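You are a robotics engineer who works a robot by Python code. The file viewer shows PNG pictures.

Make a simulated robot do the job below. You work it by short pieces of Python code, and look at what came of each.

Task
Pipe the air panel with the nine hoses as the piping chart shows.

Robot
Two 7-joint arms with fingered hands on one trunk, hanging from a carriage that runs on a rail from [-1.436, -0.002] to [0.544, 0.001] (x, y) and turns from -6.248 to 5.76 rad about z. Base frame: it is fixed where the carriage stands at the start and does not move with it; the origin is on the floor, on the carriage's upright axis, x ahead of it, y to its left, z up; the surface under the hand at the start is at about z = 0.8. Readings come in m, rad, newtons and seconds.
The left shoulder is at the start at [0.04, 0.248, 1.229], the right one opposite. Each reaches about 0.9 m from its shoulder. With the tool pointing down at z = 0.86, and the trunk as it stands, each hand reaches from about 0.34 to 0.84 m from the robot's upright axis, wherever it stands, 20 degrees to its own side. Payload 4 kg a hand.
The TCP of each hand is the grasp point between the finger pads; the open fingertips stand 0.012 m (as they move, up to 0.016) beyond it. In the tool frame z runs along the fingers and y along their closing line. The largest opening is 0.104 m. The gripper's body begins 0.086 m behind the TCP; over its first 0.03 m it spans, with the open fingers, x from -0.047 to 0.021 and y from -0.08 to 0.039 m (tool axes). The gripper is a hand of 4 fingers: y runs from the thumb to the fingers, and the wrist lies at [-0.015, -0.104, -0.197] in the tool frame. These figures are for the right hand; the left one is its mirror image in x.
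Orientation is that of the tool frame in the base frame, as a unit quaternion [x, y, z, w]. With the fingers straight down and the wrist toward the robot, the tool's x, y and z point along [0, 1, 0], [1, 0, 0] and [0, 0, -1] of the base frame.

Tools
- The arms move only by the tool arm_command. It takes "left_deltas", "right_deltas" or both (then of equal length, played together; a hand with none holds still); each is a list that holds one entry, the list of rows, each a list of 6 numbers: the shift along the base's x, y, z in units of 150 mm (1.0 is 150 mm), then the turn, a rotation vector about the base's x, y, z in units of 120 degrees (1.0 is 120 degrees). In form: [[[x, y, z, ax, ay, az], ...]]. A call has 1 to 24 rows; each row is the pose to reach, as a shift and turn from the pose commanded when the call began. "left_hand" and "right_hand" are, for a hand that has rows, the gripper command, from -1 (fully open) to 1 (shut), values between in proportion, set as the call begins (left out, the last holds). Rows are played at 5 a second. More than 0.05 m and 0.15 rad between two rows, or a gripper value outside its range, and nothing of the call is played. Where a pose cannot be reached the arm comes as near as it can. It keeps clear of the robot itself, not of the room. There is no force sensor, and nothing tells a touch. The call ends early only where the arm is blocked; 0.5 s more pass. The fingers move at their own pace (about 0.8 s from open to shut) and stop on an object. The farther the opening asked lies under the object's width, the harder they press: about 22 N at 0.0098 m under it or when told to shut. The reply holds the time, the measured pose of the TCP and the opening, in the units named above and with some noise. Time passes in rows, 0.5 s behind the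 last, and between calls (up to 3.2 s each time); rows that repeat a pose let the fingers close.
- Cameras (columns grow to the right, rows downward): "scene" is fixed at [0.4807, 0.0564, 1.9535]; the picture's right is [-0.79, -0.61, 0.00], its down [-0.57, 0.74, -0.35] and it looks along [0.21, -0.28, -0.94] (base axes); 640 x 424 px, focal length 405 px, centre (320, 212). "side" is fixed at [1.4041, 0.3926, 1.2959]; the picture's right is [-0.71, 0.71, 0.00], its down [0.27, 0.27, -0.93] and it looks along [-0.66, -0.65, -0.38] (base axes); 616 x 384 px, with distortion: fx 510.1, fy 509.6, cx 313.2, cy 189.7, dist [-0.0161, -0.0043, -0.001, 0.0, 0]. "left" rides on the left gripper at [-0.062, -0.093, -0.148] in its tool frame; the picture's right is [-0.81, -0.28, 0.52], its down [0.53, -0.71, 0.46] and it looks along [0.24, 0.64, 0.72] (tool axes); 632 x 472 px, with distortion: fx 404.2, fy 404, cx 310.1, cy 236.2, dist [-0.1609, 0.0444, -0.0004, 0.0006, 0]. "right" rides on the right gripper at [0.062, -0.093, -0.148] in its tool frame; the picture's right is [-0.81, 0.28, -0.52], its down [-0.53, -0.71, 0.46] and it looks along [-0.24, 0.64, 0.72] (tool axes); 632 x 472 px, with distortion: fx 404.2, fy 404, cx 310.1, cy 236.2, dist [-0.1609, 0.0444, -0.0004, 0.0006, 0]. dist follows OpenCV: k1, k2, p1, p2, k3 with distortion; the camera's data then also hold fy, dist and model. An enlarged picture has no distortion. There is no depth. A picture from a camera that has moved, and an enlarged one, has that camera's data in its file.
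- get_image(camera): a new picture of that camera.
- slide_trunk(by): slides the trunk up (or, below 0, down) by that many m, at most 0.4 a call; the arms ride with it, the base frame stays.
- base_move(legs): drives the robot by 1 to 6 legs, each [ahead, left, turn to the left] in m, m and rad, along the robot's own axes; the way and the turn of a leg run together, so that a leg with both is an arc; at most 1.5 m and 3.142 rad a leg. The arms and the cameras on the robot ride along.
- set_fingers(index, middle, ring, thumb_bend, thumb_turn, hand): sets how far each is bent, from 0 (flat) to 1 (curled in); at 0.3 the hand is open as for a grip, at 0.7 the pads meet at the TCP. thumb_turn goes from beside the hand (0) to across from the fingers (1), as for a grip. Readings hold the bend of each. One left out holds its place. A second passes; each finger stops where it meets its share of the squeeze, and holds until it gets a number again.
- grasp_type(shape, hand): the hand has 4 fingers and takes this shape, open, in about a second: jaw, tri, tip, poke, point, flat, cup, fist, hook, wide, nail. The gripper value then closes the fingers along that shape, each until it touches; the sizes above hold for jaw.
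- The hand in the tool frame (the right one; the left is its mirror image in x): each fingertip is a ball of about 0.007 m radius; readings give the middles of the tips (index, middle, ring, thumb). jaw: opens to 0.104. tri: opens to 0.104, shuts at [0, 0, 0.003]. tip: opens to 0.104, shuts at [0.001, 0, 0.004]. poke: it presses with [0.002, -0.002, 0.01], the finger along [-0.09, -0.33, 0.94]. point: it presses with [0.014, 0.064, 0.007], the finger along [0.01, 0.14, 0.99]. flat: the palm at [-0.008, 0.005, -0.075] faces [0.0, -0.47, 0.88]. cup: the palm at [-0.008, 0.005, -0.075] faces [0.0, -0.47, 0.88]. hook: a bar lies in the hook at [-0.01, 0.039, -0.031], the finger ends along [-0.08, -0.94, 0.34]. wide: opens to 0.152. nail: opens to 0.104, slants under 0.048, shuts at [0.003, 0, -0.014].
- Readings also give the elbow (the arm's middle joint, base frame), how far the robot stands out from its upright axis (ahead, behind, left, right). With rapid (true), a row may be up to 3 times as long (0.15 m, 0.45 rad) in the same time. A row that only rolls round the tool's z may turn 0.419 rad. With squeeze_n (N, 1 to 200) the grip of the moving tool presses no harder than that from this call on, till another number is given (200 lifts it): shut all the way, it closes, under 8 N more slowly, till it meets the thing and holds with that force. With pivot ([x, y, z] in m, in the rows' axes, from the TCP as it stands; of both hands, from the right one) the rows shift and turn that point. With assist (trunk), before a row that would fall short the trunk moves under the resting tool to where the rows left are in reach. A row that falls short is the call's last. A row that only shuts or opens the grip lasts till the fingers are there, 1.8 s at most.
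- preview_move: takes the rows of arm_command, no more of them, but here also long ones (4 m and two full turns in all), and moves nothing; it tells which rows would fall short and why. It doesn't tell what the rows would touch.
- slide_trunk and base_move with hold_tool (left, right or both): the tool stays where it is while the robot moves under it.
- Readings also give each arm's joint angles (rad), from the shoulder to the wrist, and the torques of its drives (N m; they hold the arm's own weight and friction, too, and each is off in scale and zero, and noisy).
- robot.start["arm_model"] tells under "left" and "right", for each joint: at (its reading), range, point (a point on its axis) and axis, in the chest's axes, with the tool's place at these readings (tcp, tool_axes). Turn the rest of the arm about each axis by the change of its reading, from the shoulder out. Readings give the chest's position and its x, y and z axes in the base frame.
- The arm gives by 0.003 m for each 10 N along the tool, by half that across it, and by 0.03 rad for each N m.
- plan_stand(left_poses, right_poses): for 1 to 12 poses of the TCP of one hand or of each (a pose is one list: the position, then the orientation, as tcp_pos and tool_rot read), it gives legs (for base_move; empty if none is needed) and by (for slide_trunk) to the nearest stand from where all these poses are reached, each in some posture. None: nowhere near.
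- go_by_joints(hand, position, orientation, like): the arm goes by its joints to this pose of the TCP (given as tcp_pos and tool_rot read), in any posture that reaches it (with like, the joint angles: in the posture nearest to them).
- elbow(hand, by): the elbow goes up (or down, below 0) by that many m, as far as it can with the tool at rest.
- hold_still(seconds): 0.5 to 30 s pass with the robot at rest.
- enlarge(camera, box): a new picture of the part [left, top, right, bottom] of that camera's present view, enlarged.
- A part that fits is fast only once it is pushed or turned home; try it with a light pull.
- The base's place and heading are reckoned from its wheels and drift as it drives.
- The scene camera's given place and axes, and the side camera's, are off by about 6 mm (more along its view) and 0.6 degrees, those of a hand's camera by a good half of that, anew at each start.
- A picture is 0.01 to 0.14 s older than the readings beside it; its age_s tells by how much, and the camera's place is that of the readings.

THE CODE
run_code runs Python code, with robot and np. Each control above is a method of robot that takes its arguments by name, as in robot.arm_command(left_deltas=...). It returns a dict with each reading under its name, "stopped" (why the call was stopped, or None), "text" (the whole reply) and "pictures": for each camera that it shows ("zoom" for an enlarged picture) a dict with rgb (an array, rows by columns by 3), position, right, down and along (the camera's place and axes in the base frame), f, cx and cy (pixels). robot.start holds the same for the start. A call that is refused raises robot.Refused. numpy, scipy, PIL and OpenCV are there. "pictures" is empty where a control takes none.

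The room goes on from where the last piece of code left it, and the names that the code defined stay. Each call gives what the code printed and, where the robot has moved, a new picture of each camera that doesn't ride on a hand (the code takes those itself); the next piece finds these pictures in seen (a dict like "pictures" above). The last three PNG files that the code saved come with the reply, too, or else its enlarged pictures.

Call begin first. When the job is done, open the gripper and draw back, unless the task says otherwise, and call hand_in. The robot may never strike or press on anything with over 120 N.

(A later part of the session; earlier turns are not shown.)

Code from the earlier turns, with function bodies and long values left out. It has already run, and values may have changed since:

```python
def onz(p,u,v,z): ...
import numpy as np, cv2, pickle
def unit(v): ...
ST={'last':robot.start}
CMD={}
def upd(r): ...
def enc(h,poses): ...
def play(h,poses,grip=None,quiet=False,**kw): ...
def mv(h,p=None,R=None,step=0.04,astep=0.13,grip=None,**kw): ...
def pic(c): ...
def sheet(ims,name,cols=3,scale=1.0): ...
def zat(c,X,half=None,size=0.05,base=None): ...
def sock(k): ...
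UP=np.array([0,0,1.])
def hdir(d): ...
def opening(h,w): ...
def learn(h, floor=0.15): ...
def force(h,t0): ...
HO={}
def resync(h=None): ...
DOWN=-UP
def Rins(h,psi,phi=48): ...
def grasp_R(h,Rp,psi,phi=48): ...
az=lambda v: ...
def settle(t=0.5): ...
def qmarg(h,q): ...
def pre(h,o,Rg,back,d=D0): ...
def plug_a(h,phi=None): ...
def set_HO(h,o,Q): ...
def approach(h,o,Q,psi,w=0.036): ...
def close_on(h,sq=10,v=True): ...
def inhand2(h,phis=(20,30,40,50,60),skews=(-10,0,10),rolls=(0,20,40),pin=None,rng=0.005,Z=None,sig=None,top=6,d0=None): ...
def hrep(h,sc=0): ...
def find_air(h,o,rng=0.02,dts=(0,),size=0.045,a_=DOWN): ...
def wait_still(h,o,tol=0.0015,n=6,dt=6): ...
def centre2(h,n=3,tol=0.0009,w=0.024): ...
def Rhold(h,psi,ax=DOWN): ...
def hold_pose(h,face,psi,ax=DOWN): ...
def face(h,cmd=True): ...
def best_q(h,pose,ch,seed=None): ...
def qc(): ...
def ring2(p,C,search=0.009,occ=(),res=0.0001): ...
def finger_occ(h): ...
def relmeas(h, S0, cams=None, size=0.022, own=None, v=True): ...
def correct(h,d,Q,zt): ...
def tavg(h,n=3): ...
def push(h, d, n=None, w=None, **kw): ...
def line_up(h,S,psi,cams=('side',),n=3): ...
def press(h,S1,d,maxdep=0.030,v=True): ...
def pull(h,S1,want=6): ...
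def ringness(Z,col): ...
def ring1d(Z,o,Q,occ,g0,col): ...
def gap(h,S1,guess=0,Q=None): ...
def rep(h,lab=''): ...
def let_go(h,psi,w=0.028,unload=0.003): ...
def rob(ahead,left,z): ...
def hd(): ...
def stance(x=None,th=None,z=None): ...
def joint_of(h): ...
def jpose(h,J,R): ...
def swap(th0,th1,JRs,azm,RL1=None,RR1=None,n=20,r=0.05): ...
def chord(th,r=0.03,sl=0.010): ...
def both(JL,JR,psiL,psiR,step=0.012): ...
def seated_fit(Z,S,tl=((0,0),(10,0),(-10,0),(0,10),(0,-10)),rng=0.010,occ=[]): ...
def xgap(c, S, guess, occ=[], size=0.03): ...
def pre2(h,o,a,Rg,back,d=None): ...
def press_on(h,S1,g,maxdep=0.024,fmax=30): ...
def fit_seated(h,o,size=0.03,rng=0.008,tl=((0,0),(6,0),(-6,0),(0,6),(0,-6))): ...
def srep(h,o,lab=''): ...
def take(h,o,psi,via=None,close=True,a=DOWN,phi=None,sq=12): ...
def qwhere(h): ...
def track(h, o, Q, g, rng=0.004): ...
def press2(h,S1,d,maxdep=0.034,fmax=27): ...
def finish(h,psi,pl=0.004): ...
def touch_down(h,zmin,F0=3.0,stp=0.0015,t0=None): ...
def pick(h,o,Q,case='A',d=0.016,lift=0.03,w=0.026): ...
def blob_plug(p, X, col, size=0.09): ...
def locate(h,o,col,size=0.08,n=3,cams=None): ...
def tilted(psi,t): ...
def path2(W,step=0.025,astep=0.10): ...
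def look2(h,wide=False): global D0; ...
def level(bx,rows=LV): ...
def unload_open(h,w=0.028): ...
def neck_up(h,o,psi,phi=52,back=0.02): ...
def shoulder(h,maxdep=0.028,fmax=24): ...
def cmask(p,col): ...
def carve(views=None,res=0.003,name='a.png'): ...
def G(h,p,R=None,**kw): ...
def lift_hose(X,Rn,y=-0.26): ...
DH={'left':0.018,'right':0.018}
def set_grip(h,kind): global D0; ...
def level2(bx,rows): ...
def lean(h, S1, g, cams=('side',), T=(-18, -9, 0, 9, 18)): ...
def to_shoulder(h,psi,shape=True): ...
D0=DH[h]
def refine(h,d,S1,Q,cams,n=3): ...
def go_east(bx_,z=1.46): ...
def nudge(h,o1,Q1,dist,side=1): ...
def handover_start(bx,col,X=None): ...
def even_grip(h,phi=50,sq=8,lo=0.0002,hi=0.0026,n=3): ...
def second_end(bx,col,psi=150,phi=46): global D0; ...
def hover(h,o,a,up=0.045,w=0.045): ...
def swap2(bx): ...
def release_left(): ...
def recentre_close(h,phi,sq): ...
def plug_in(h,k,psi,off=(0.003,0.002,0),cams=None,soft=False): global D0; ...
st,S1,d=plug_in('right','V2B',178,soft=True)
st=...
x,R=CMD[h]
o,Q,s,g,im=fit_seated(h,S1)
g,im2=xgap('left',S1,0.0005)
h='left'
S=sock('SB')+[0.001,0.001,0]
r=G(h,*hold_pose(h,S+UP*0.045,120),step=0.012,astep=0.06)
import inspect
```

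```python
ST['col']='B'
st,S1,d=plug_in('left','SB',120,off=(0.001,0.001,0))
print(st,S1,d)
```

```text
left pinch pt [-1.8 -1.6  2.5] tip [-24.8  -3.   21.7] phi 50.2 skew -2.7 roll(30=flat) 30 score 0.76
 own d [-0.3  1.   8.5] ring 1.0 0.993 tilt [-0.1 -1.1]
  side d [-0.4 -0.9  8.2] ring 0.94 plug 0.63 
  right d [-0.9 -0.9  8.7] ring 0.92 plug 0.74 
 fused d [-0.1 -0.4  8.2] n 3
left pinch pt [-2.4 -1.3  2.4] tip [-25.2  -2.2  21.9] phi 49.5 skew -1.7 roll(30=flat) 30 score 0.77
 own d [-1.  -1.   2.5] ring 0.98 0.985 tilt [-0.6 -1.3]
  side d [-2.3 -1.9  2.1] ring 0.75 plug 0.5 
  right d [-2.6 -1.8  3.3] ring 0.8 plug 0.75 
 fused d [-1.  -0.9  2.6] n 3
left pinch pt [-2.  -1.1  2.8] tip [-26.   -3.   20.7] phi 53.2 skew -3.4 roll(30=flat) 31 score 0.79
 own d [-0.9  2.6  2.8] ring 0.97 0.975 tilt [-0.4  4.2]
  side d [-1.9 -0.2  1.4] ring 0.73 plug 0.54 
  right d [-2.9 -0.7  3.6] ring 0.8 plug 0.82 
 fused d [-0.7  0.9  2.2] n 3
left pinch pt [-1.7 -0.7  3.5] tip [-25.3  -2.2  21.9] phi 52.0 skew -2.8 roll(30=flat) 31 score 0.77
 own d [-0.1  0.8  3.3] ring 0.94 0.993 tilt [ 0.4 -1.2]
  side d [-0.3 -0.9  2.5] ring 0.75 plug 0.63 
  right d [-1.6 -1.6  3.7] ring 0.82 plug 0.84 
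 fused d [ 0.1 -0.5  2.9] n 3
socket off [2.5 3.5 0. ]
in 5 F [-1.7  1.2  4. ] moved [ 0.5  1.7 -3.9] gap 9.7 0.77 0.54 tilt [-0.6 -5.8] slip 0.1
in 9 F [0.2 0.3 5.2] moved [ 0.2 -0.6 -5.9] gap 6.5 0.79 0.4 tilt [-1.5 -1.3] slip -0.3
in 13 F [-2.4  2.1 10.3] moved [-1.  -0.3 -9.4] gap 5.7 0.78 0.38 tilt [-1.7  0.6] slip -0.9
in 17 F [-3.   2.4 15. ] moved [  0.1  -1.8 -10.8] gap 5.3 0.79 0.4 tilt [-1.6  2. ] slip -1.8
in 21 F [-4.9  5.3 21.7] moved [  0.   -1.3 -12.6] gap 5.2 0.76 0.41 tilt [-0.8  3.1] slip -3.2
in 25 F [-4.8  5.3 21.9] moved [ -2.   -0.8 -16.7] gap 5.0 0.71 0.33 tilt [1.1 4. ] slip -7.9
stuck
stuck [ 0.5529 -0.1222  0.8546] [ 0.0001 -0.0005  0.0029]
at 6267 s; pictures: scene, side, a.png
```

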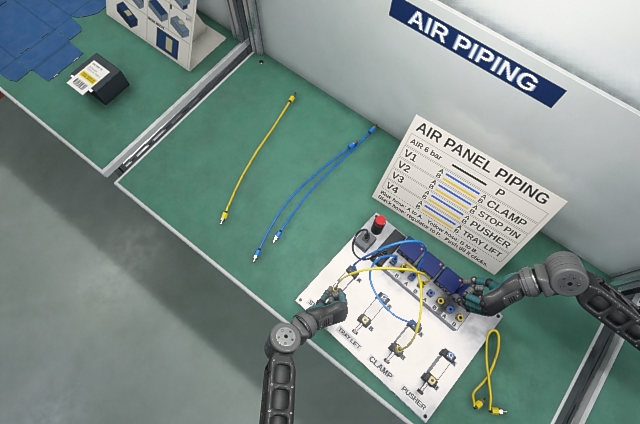

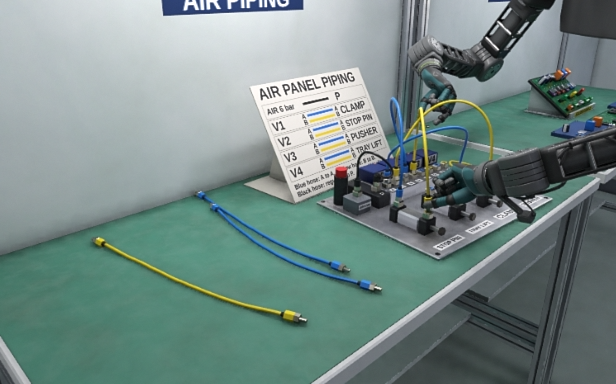

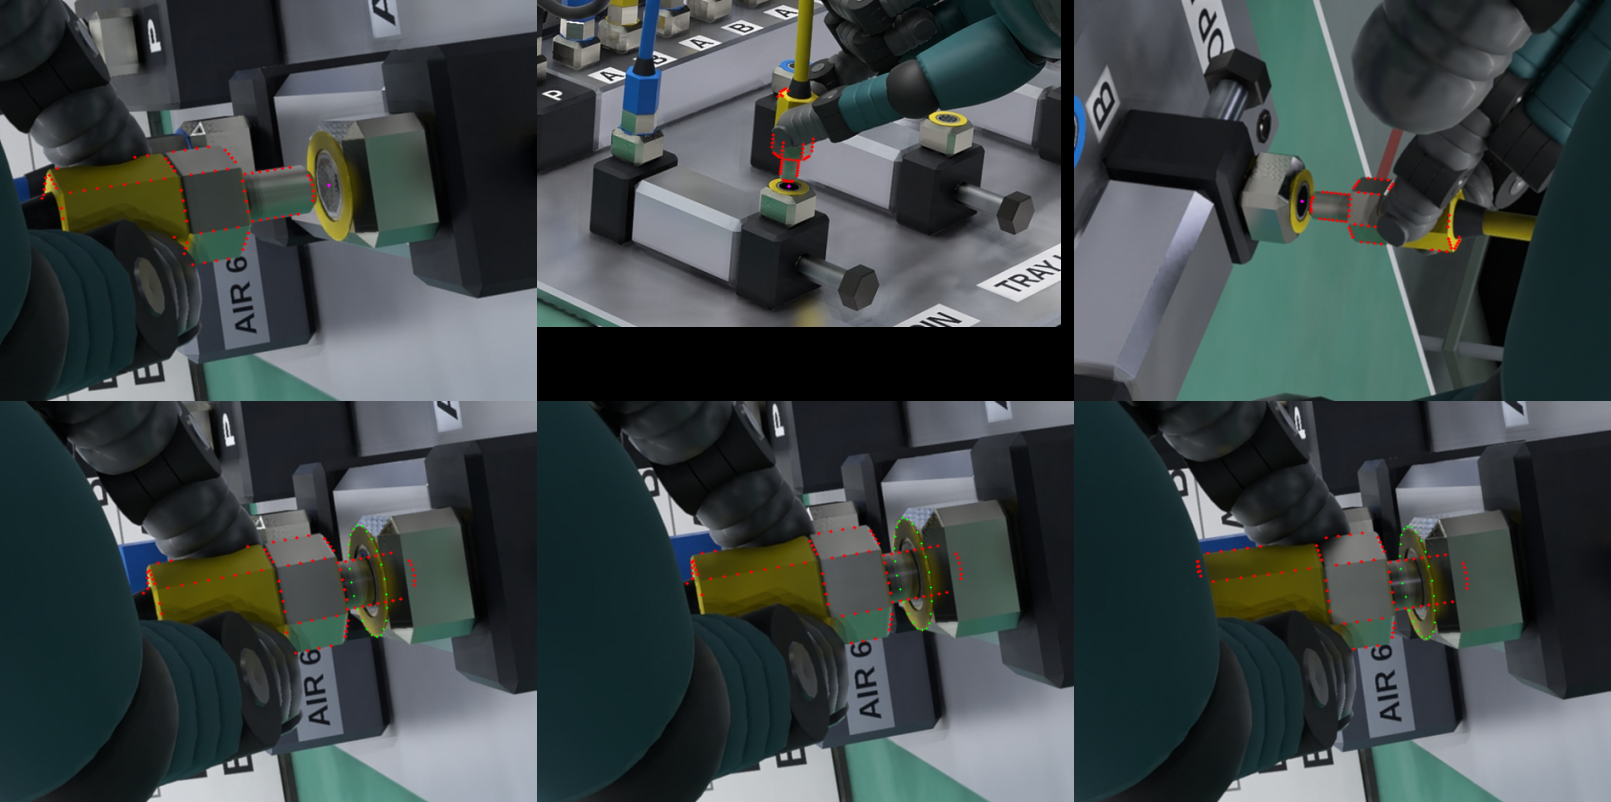

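```python
r=to_shoulder('left',120,shape=False)
st,ims=shoulder('left',fmax=32)
sheet(ims[-3:],'a.png',3,scale=0.85)
```

```text
plug [ 0.5525 -0.1238  0.8583] tilt [1.5 4.7] 0.85 gap 4.8 0.64 neck in tool [1.8 1.3 9.6]
 plug [ 0.5526 -0.124   0.8592] tilt [1.6 4.5] 0.83 gap 4.8 0.66 neck in tool [-0.2  0.7  3.6]
in 7 F [-3.   2.1 10.1] moved [-0.1 -0.6 -2.5] gap 4.9 0.85 0.59 tilt [0.5 5. ] neck [ 1.6 -0.5  1.1] spread 16.2
in 10 F [-4.4  3.2 16.4] moved [ 0.6 -0.7 -3.9] gap 4.4 0.87 0.58 tilt [-0.3  4.5] neck [ 1.7 -0.7  0.6] spread 16.2
in 14 F [-3.9  3.3 13.8] moved [-0.3 -0.1 -7.8] gap -0.8 0.85 0.55 tilt [0.4 7.1] neck [2.  0.1 2.5] spread 16.2
in 17 F [-6.   3.4 21.7] moved [-0.4  2.7 -8. ] gap -1.0 0.84 0.53 tilt [0.2 6.6] neck [2.3 0.4 2.2] spread 15.4
home
at 6283 s; pictures: scene, side, a.png
```

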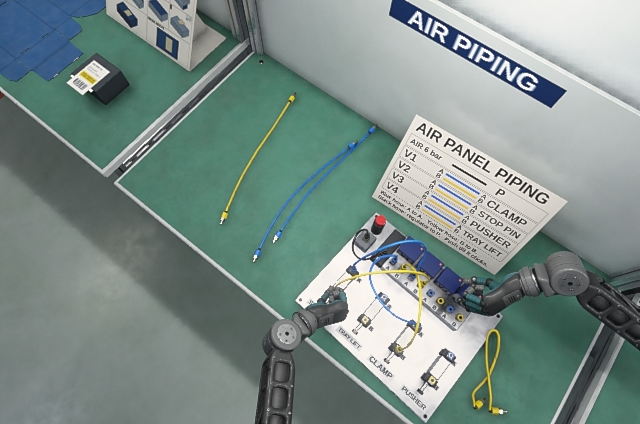

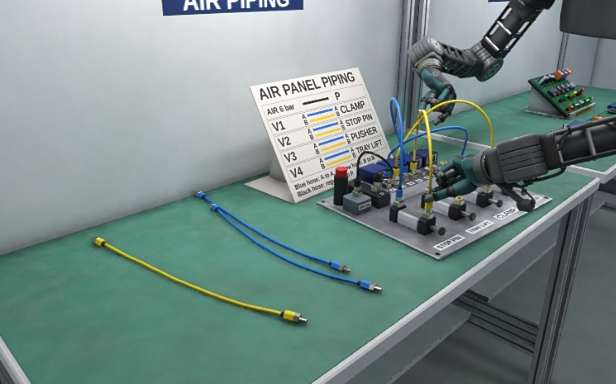

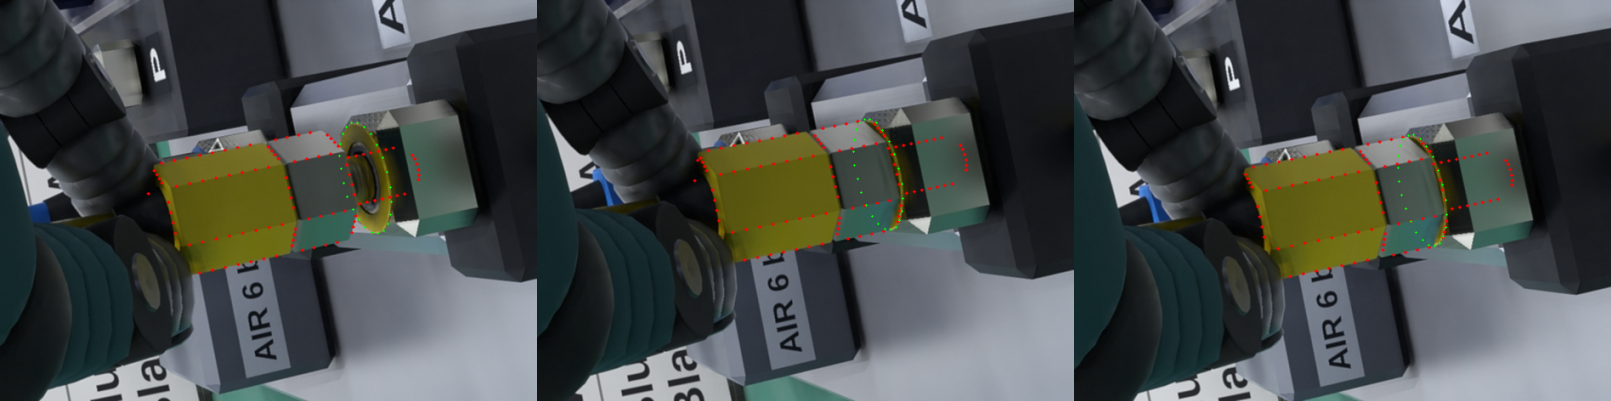

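```python
ok,ims=finish('left',120,pl=0.005)
print(ok)
sheet(ims,'a.png',2,scale=0.85)
```

```text
pull F [ 2.7 -1.2 -8.3] gap -0.6 0.84 0.5 tilt [1.7 5.4]
free gap -0.6 0.82 0.62 tilt [0.8 5.1]
True
at 6290 s; pictures: scene, side, a.png
```

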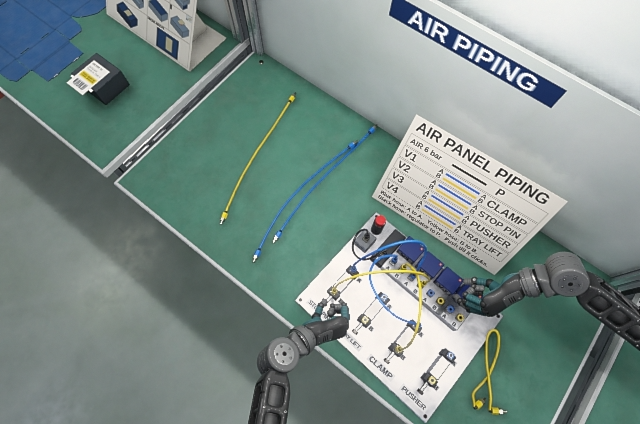

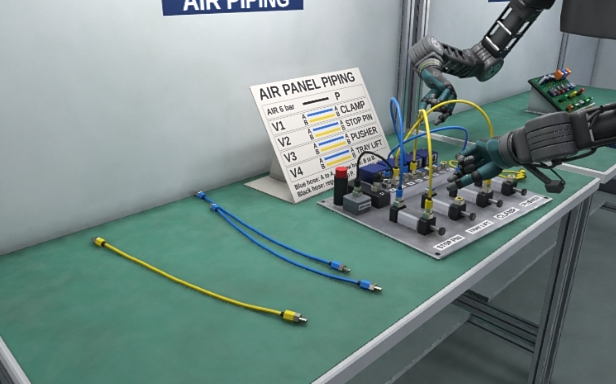

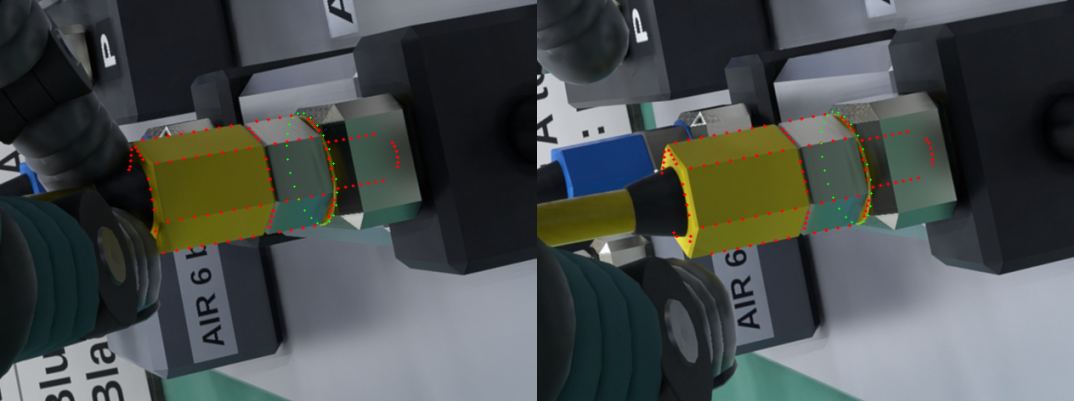

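```python
Z1=zat('side',[0.79,-0.11,0.807],50); Z2=zat('side',[0.83,-0.55,0.807],50); Z3=zat('scene',[0.83,-0.5,0.807],50); Z4=zat('scene',[0.11,-0.23,0.807],55)
sheet([Z1['rgb'],Z2['rgb'],Z3['rgb'],Z4['rgb']],'a.png',2,scale=1.0)
print(Z1['rgb'].shape,Z3['rgb'].shape)
```

```text
(385, 616, 3) (424, 640, 3)
at 6290 s; pictures: a.png
```

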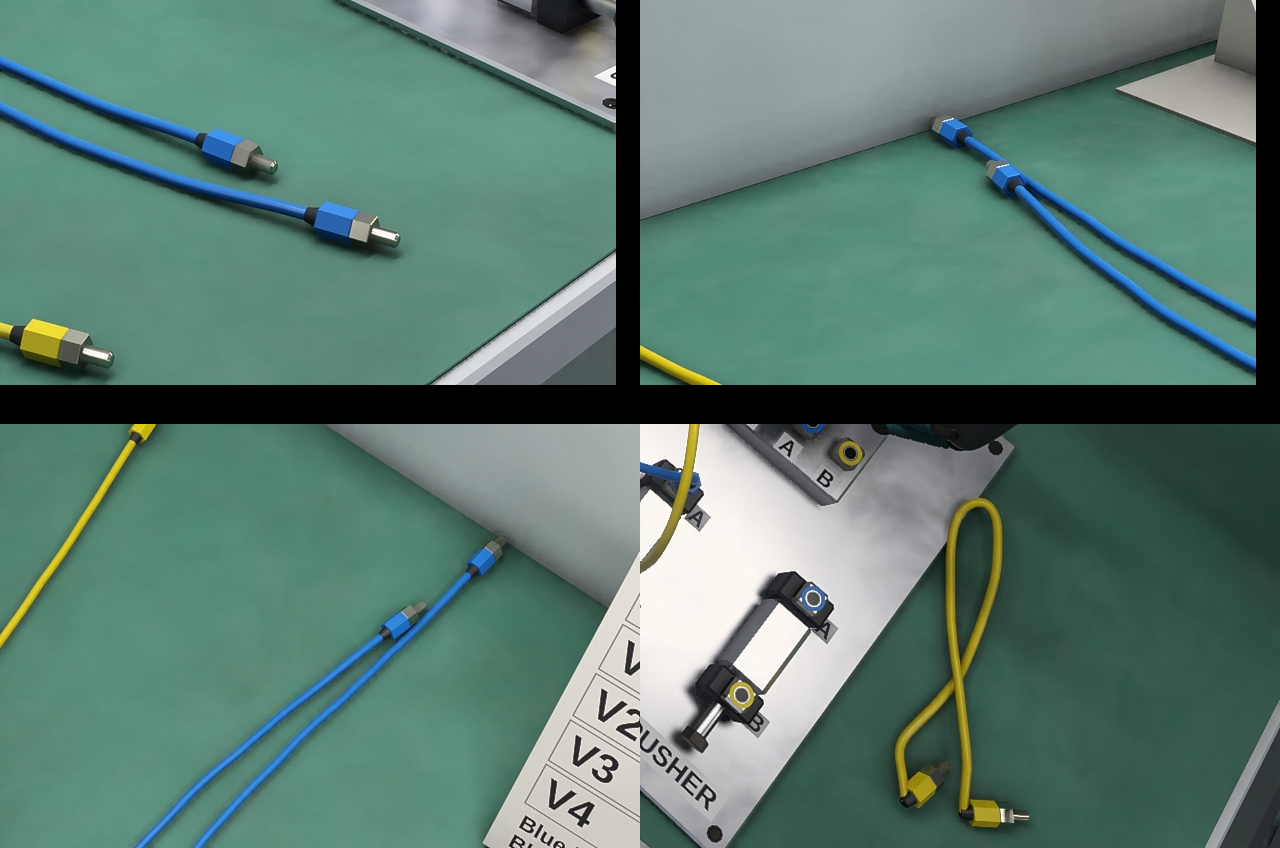

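```python
j=onz(Z1,350,226,0.807); t_=onz(Z1,397,239,0.807); k_=onz(Z1,318,216,0.807); print(j,t_,az(t_-k_))
j3=onz(Z1,237,152,0.807); print(j3)
G('right',[0.26,-0.31,1.08],step=0.02)
go_east(0.29)
upd(robot.grasp_type(shape='nail',hand='left')); upd(robot.grasp_type(shape='tri',hand='right'))
stance(None,-22,1.34); ST['col']='A'
o1,Q1,s,im=hover('left',j,unit((t_-k_)*[1,1,0])); print(o1,az(Q1[:,2]),s)
sheet([im,pic('left')],'a.png',2)
```

```text
[ 0.7974 -0.0787  0.807 ] [ 0.7907 -0.0572  0.807 ] 106.0
[ 0.7855 -0.1583  0.807 ]
stance [0.2858, 0.0001, -0.55] 1.4594999999999998 [0.447, 0.148]
[-0.017, 0.855, 0.086, 2.37, 1.475, -1.175, -1.501] [0.0863, -0.4571, 1.2488] [0.447, 0.136]
stance [0.289, -0.0014, -0.384] 1.3405 [0.385, 0.063]
[0.258, 0.15, -0.716, 1.557, -0.351, -1.52, 1.356] [0.137, 0.064]
plug [ 0.7931 -0.071   0.8071] moved [-4.3  7.6  0.1] axis [-0.29  0.96  0.02] corner tilt 0 score 0.85
[ 0.7931 -0.071   0.8071] 106.9 0.8537009743236988
at 6317 s; pictures: scene, side, a.png
```

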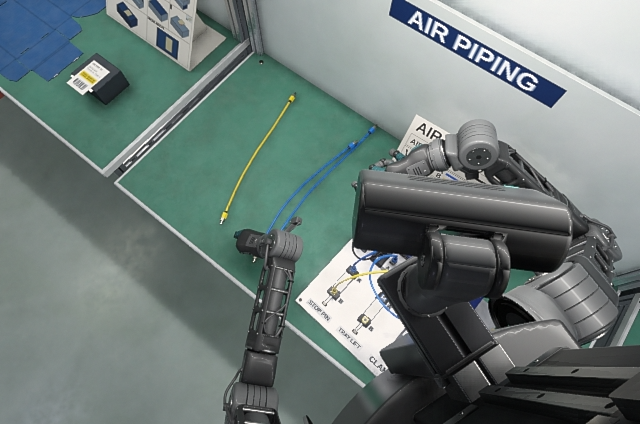

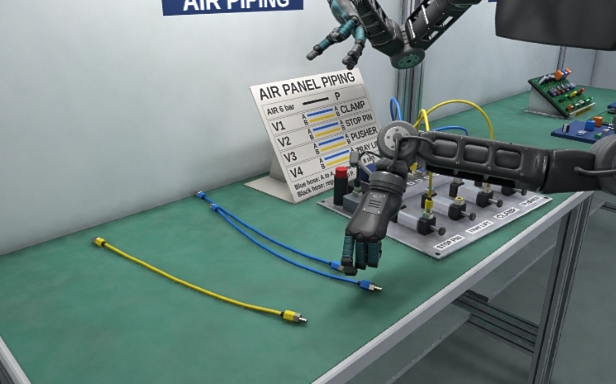

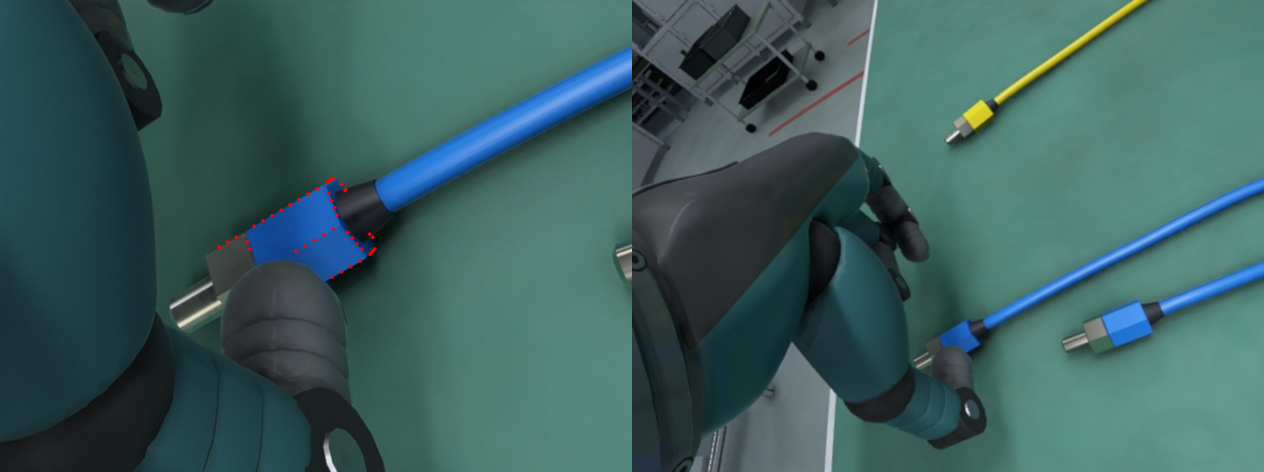

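```python
pick('left',o1,Q1,w=0.026)
im=pic('left'); print(ST['last']['left_joint angles'],qc())
sheet([im,zat('side',joint_of('left'),50)],'a.png',2)
```

```text
pick F [-2.   2.9  5.2] dz 0.5 opening 0.0107 0.006
[0.26, 0.185, -0.761, 1.545, -0.326, -1.511, 1.421] [0.122, 0.065]
at 6330 s; pictures: scene, side, a.png
```

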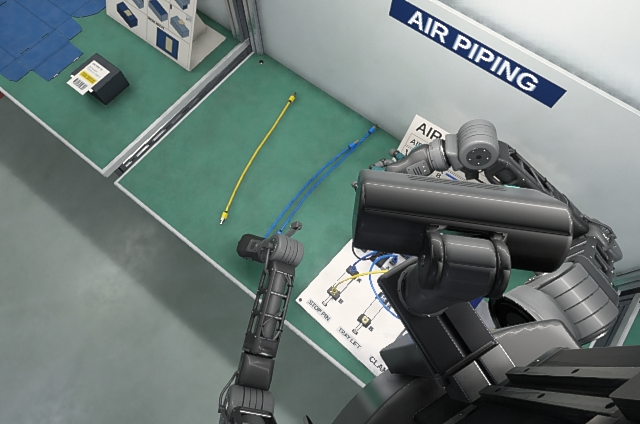

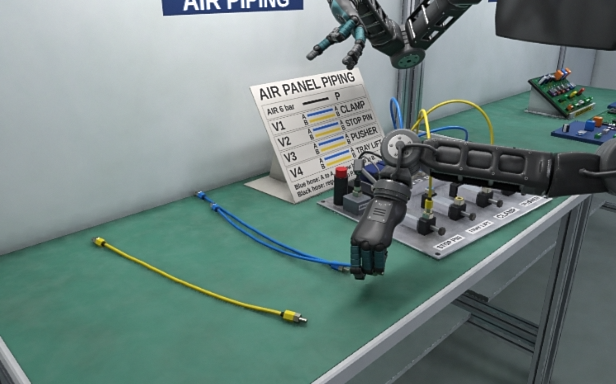

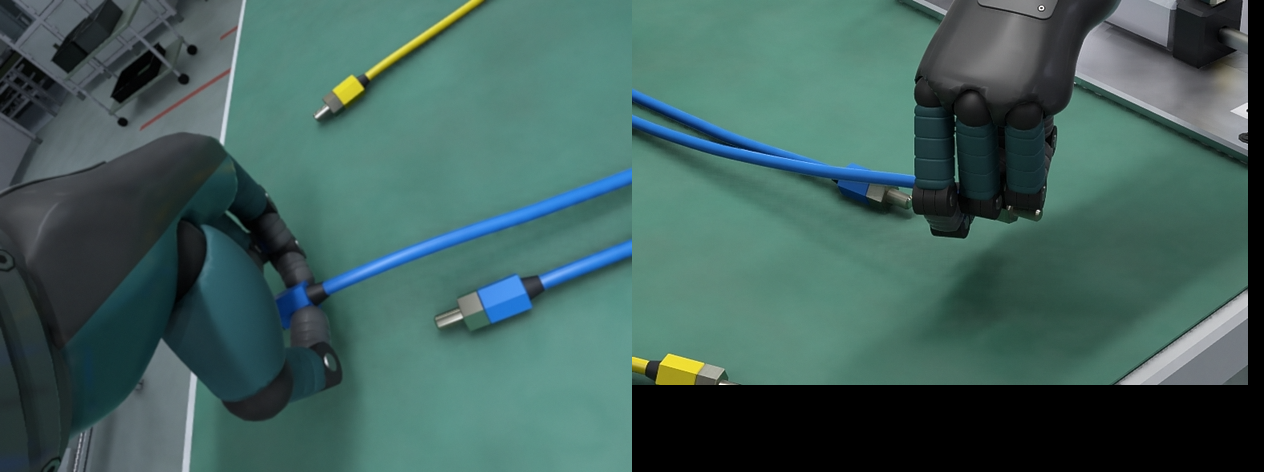

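```python
bx=0.34
o2,ims=handover_start(bx,'A'); print(o2, qwhere('right'))
sheet(ims+[pic('left')],'a.png',3,scale=0.8)
```

```text
stance [0.289, -0.0014, -0.384] 1.4495 [0.22, 0.111]
stance [0.3412, 0.0052, -0.24] 1.4495 [0.25, 0.099]
[1.567, -0.154, -1.529, 1.363, 0.304, -1.843, 1.614] 0.0047 [0.284, 0.138]
  [ 0.8876 -0.32    0.9391] [0.0002, 0.0002]
  [ 0.8876 -0.32    0.9391] [0.0002, 0.0002]
[ 0.8876 -0.32    0.9211] [(0.14, [0.568, -0.46, 1.262], 0.055, 5), (0.145, [0.218, -0.445, 1.213], 0.06, 2), (0.145, [0.449, -0.455, 1.245], 0.055, 4)]
at 6364 s; pictures: scene, side, a.png
```

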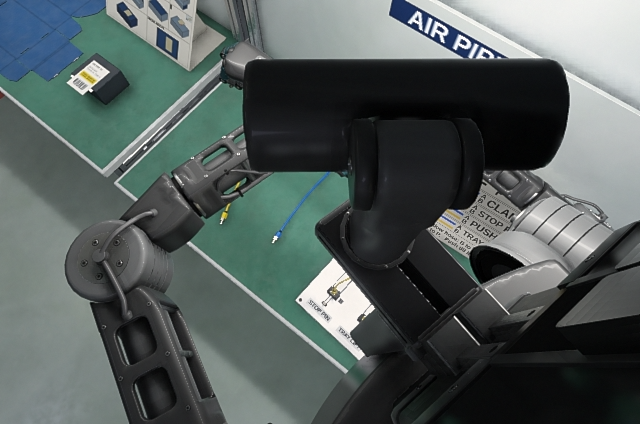

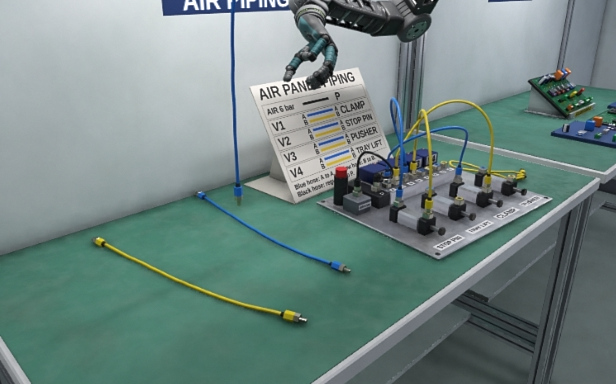

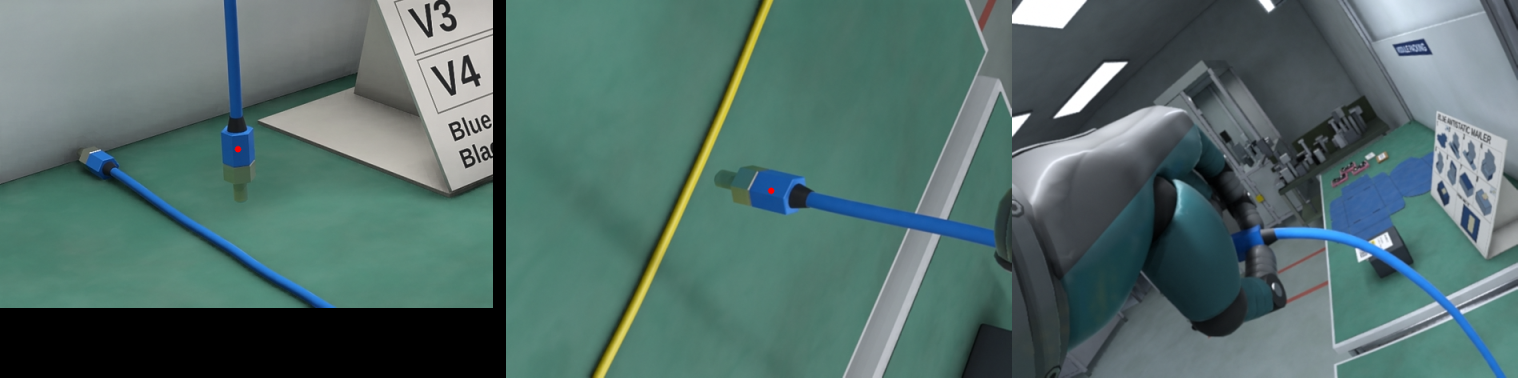

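```python
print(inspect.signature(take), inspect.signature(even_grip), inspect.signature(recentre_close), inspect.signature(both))
set_grip('right','tri')
ok,im2=take('right',o2,182,via=[-0.03,-0.02,0.06],phi=51,sq=10)
print(ok,ST['last']['right_fingertips'])
sheet(im2[-6:],'a.png',3,scale=0.8)
```

```text
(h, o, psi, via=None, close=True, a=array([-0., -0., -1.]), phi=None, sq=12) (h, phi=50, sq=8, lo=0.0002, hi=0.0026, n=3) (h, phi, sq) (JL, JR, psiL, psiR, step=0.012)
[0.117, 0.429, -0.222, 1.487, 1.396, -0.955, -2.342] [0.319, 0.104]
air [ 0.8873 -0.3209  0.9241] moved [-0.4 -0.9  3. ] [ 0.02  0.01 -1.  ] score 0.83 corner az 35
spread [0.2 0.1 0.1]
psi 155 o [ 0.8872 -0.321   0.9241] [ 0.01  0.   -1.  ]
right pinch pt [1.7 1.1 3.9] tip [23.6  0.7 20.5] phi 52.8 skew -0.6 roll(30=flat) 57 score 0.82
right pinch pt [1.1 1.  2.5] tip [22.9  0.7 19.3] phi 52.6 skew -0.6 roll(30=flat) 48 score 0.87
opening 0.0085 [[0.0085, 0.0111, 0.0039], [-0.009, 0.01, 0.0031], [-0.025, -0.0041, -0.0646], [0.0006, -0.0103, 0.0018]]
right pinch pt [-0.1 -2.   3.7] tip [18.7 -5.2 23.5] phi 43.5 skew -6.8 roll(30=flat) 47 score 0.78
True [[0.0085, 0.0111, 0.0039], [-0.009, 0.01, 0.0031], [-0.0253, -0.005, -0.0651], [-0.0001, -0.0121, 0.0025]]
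at 6383 s; pictures: scene, side, a.png
```

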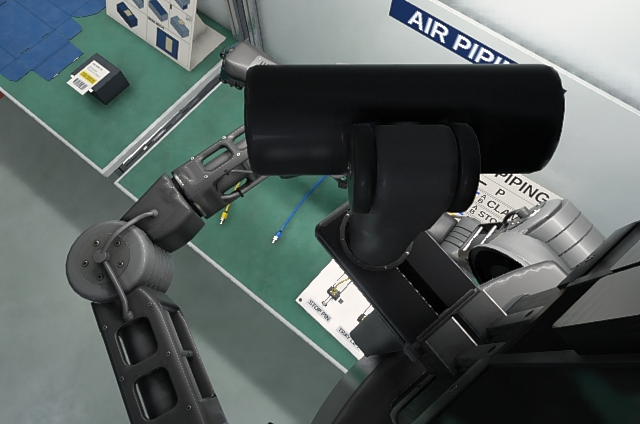

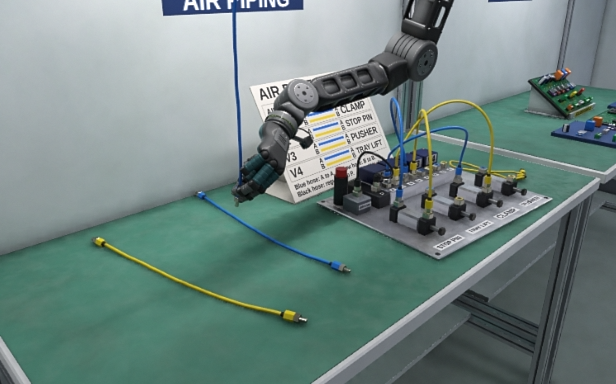

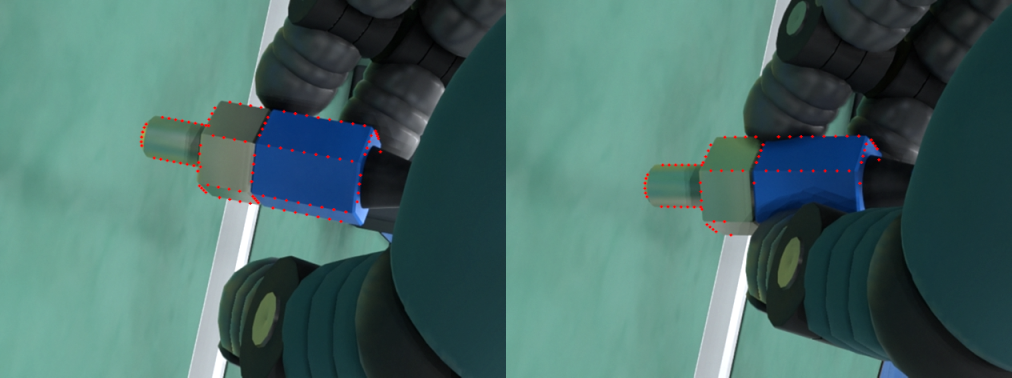

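```python
print(look2('right') is not None, HO['right'], CMD['right'])
```

```text
right pinch pt [ 0.  -2.   3.2] tip [18.  -4.9 23.8] phi 41.1 skew -6.1 roll(30=flat) 46 score 0.79
True (array([ 0.0102, -0.0036,  0.0148]), array([[-0.7041, -0.2759,  0.6543],
       [ 0.2761, -0.9553, -0.1058],
       [ 0.6543,  0.1062,  0.7488]])) (array([ 0.8864, -0.3196,  0.9402]), array([[-0.5616,  0.4277,  0.7083],
       [ 0.2724,  0.9039, -0.3298],
       [-0.7813,  0.0077, -0.6241]]))
at 6387 s; pictures: 9676_zoom.png
```

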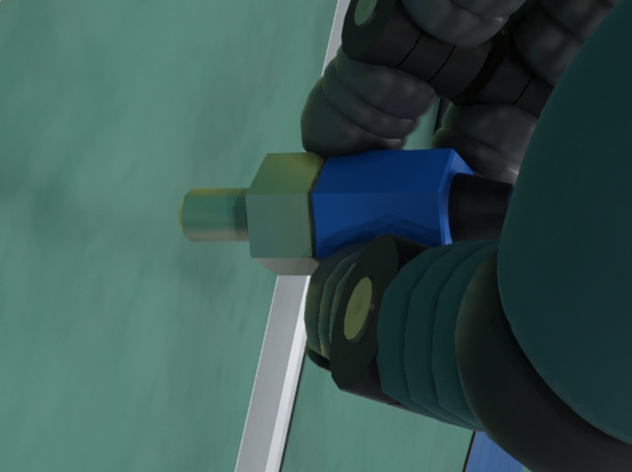

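```python
h='right'
play(h,[CMD[h]]*4,grip=opening(h,0.022)); play(h,[CMD[h]]*4,grip=opening(h,0.032)); settle(2.0)
ims=[]
for i in range(2):
    ims.append(inhand2(h,phis=(51,),skews=(0,),rolls=(0,15,30,45),rng=0.007,top=4)); settle(0.5)
sheet(ims,'a.png',2)
```

```text
right pinch pt [2.7 7.5 5.9] tip [24.1  7.6 23.2] phi 50.9 skew 0.3 roll(30=flat) 47 score 0.9
right pinch pt [2.7 7.5 5.9] tip [24.   7.6 23.3] phi 50.8 skew 0.3 roll(30=flat) 47 score 0.89
at 6396 s; pictures: scene, side, a.png
```

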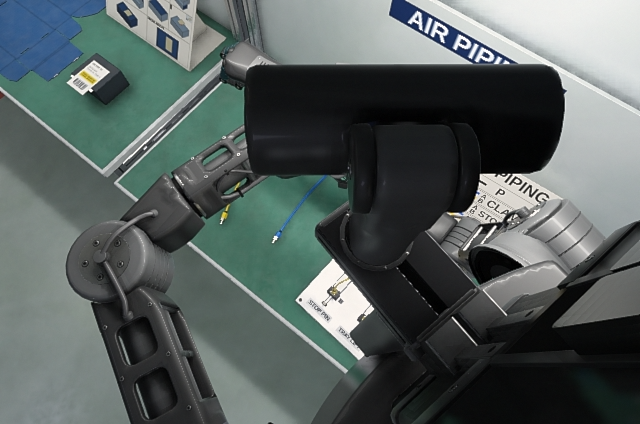

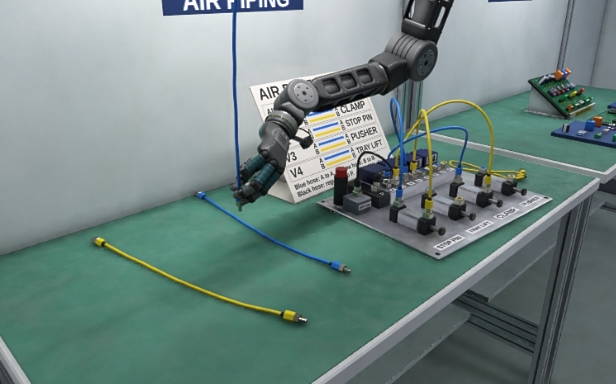

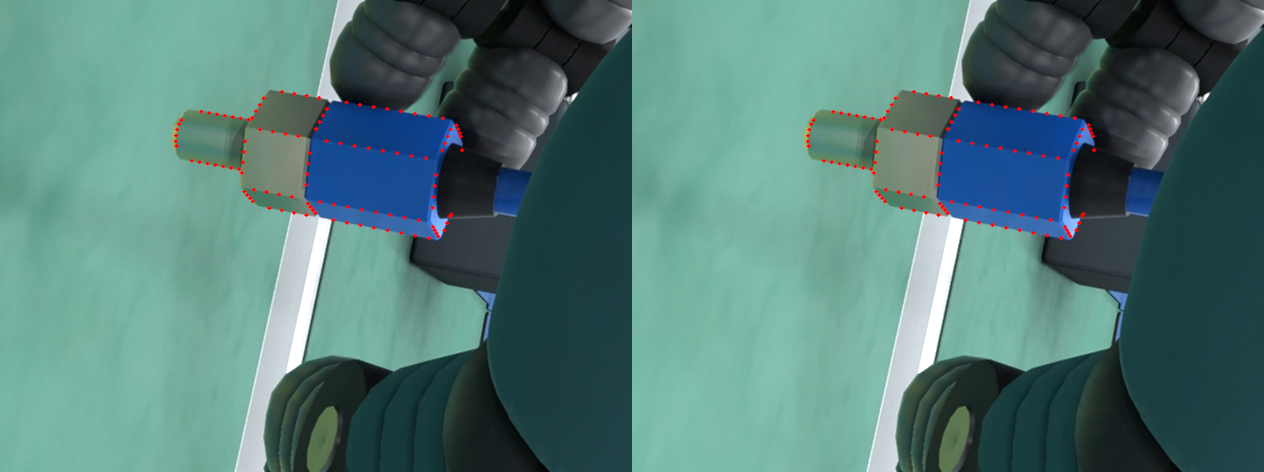

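```python
x,R=CMD[h]; ot,Rt=HO[h]; Rg=grasp_R(h,R@Rt,az(-R[:,2]),52); print(az(-Rg[:,2]))
ok,ims=recentre_close('right',52,10); print(ok, az(-CMD[h][1][:,2]), ST['last']['right_joint angles'])
sheet(ims,'a.png',2)
```

```text
171.7
right pinch pt [1.  2.6 6.2] tip [22.7  2.6 23. ] phi 52.2 skew -0.1 roll(30=flat) 29 score 0.85
right pinch pt [-0.2 -0.1  3.9] tip [21.5 -0.1 20.7] phi 52.2 skew -0.1 roll(30=flat) 29 score 0.85
right pinch pt [0.6 0.2 3.1] tip [22.3  0.3 20. ] phi 52.1 skew 0.1 roll(30=flat) 29 score 0.86
opening 0.0079 [[0.0087, 0.012, 0.0043], [-0.0084, 0.0095, 0.0039], [-0.0252, -0.0039, -0.0653], [-0.0004, -0.01, 0.0032]]
right pinch pt [ 1.4 -1.2  3.4] tip [19.9 -3.9 23.5] phi 42.7 skew -5.5 roll(30=flat) 44 score 0.77
True 171.7 [0.209, 0.305, -0.284, 1.274, 1.347, -0.723, -2.361]
at 6408 s; pictures: scene, side, a.png
```

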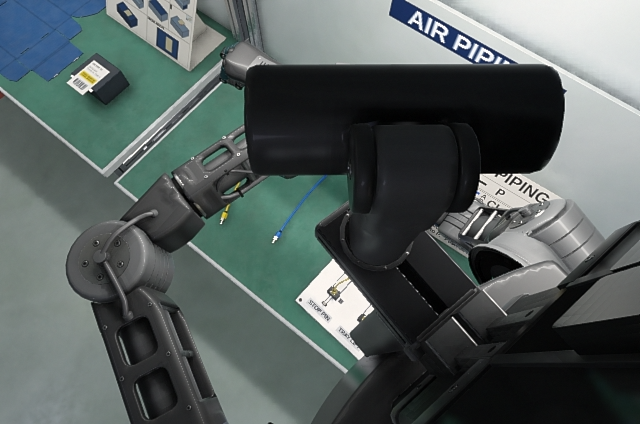

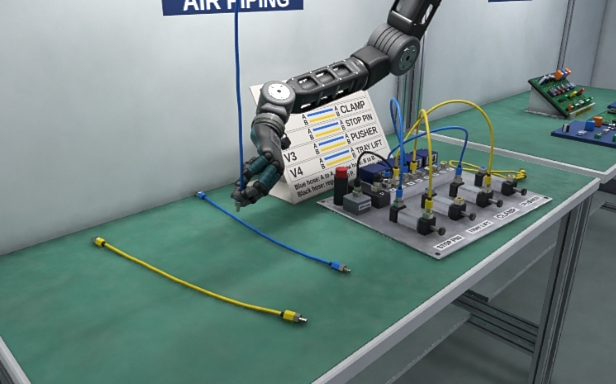

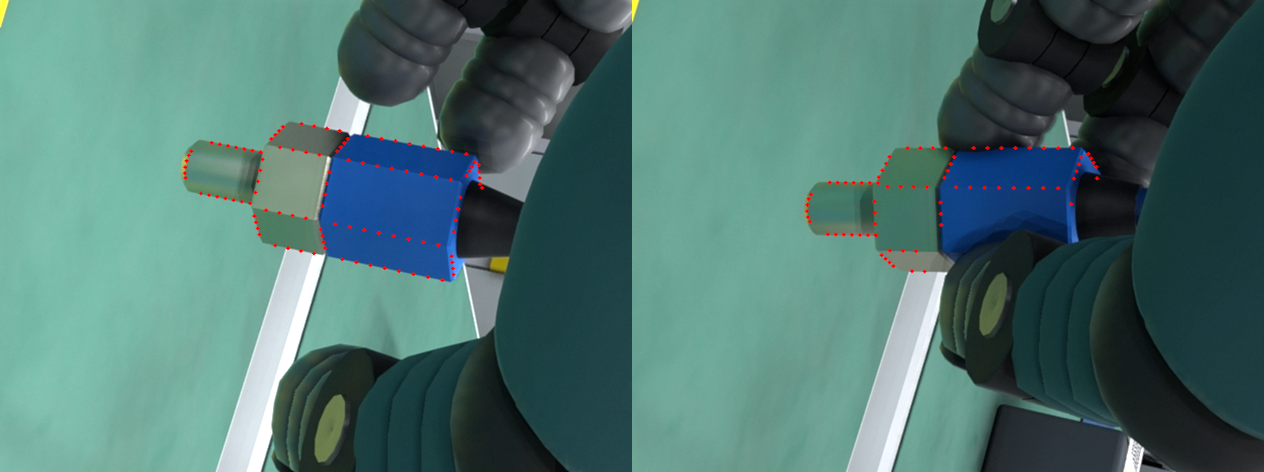

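```python
r=play(h,[CMD[h]]*2,grip=1.0,squeeze_n=8); print(r['right_fingertips'])
ok,out=second_end(bx,'A',phi=51)
print(ok)
sheet(out[-6:],'a.png',3,scale=0.8)
```

```text
[[0.0087, 0.012, 0.0043], [-0.0081, 0.0087, 0.0042], [-0.0256, -0.0038, -0.0665], [-0.0004, -0.01, 0.0032]]
right pinch pt [ 1.7 -1.7  2.4] tip [20.3 -5.6 22.2] phi 43.3 skew -8.2 roll(30=flat) 44 score 0.83
[[0.0087, 0.012, 0.0043], [-0.0091, 0.0102, 0.0045], [-0.0256, -0.0038, -0.0665], [-0.001, -0.0095, 0.0019]]
released [[0.0088, 0.0131, 0.0039], [-0.0091, 0.0102, 0.0045]]
[[0.0088, 0.0131, 0.0039], [-0.0091, 0.0102, 0.0045]]
[0.995, 0.953, -1.719, 2.04, 0.281, -0.232, -0.344] [[0.0088, 0.0131, 0.0039], [-0.0082, 0.0105, 0.003]]
[0.005, 0.588, -0.546, 2.04, 0.967, -0.752, -1.646]
  [ 0.8769 -0.2163  0.9228] [0.0019, 0.0019]
  [ 0.8808 -0.2187  0.9213] [0.0015, 0.0015]
[ 0.8788 -0.2175  0.904 ] [[0.0088, 0.0131, 0.0039], [-0.0082, 0.0105, 0.003], [-0.0256, -0.0038, -0.0665], [-0.0007, -0.0096, 0.0029]]
[0.293, 0.211, -0.801, 1.442, 0.894, -0.546, -1.756] [0.18, 0.107]
air [ 0.8743 -0.2132  0.9047] moved [-4.6  4.3  0.7] [-0.03  0.05 -1.  ] score 0.81 corner az 52
spread [0.2 0.2 0. ]
psi 171 o [ 0.8818 -0.2227  0.9046] [-0.02  0.03 -1.  ]
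left pinch pt [-1.7 -4.5  0.5] tip [-25.1  -4.1  19.2] phi 51.3 skew 0.7 roll(30=flat) 35 score 0.86
left pinch pt [-3.6 -2.3  3.3] tip [-26.6  -1.5  22.7] phi 49.9 skew 1.5 roll(30=flat) 37 score 0.82
left pinch pt [2.2 2.9 6.7] tip [-21.3   3.3  25.3] phi 51.6 skew 0.7 roll(30=flat) 34 score 0.81
left pinch pt [-0.7 -0.7  3.3] tip [-24.3  -0.6  21.8] phi 52.0 skew 0.3 roll(30=flat) 34 score 0.83
opening 0.0102 [[-0.0023, 0.0101, 0.0024], [0.008, -0.0017, -0.058], [0.0256, -0.0037, -0.0651], [-0.0002, -0.0117, 0.0016]]
left pinch pt [-1.  -1.5  3.4] tip [-24.   -5.9  22.2] phi 50.8 skew -8.3 roll(30=flat) 29 score 0.85
True [[0.0093, 0.0127, 0.0043], [-0.0083, 0.0105, 0.0036], [-0.0256, -0.0038, -0.0665], [-0.0011, -0.0101, 0.0035]]
right pinch pt [ 1.7 -1.   3.4] tip [21.  -5.5 22.5] phi 45.4 skew -9.4 roll(30=flat) 44 score 0.85
True
at 6452 s; pictures: scene, side, a.png
```

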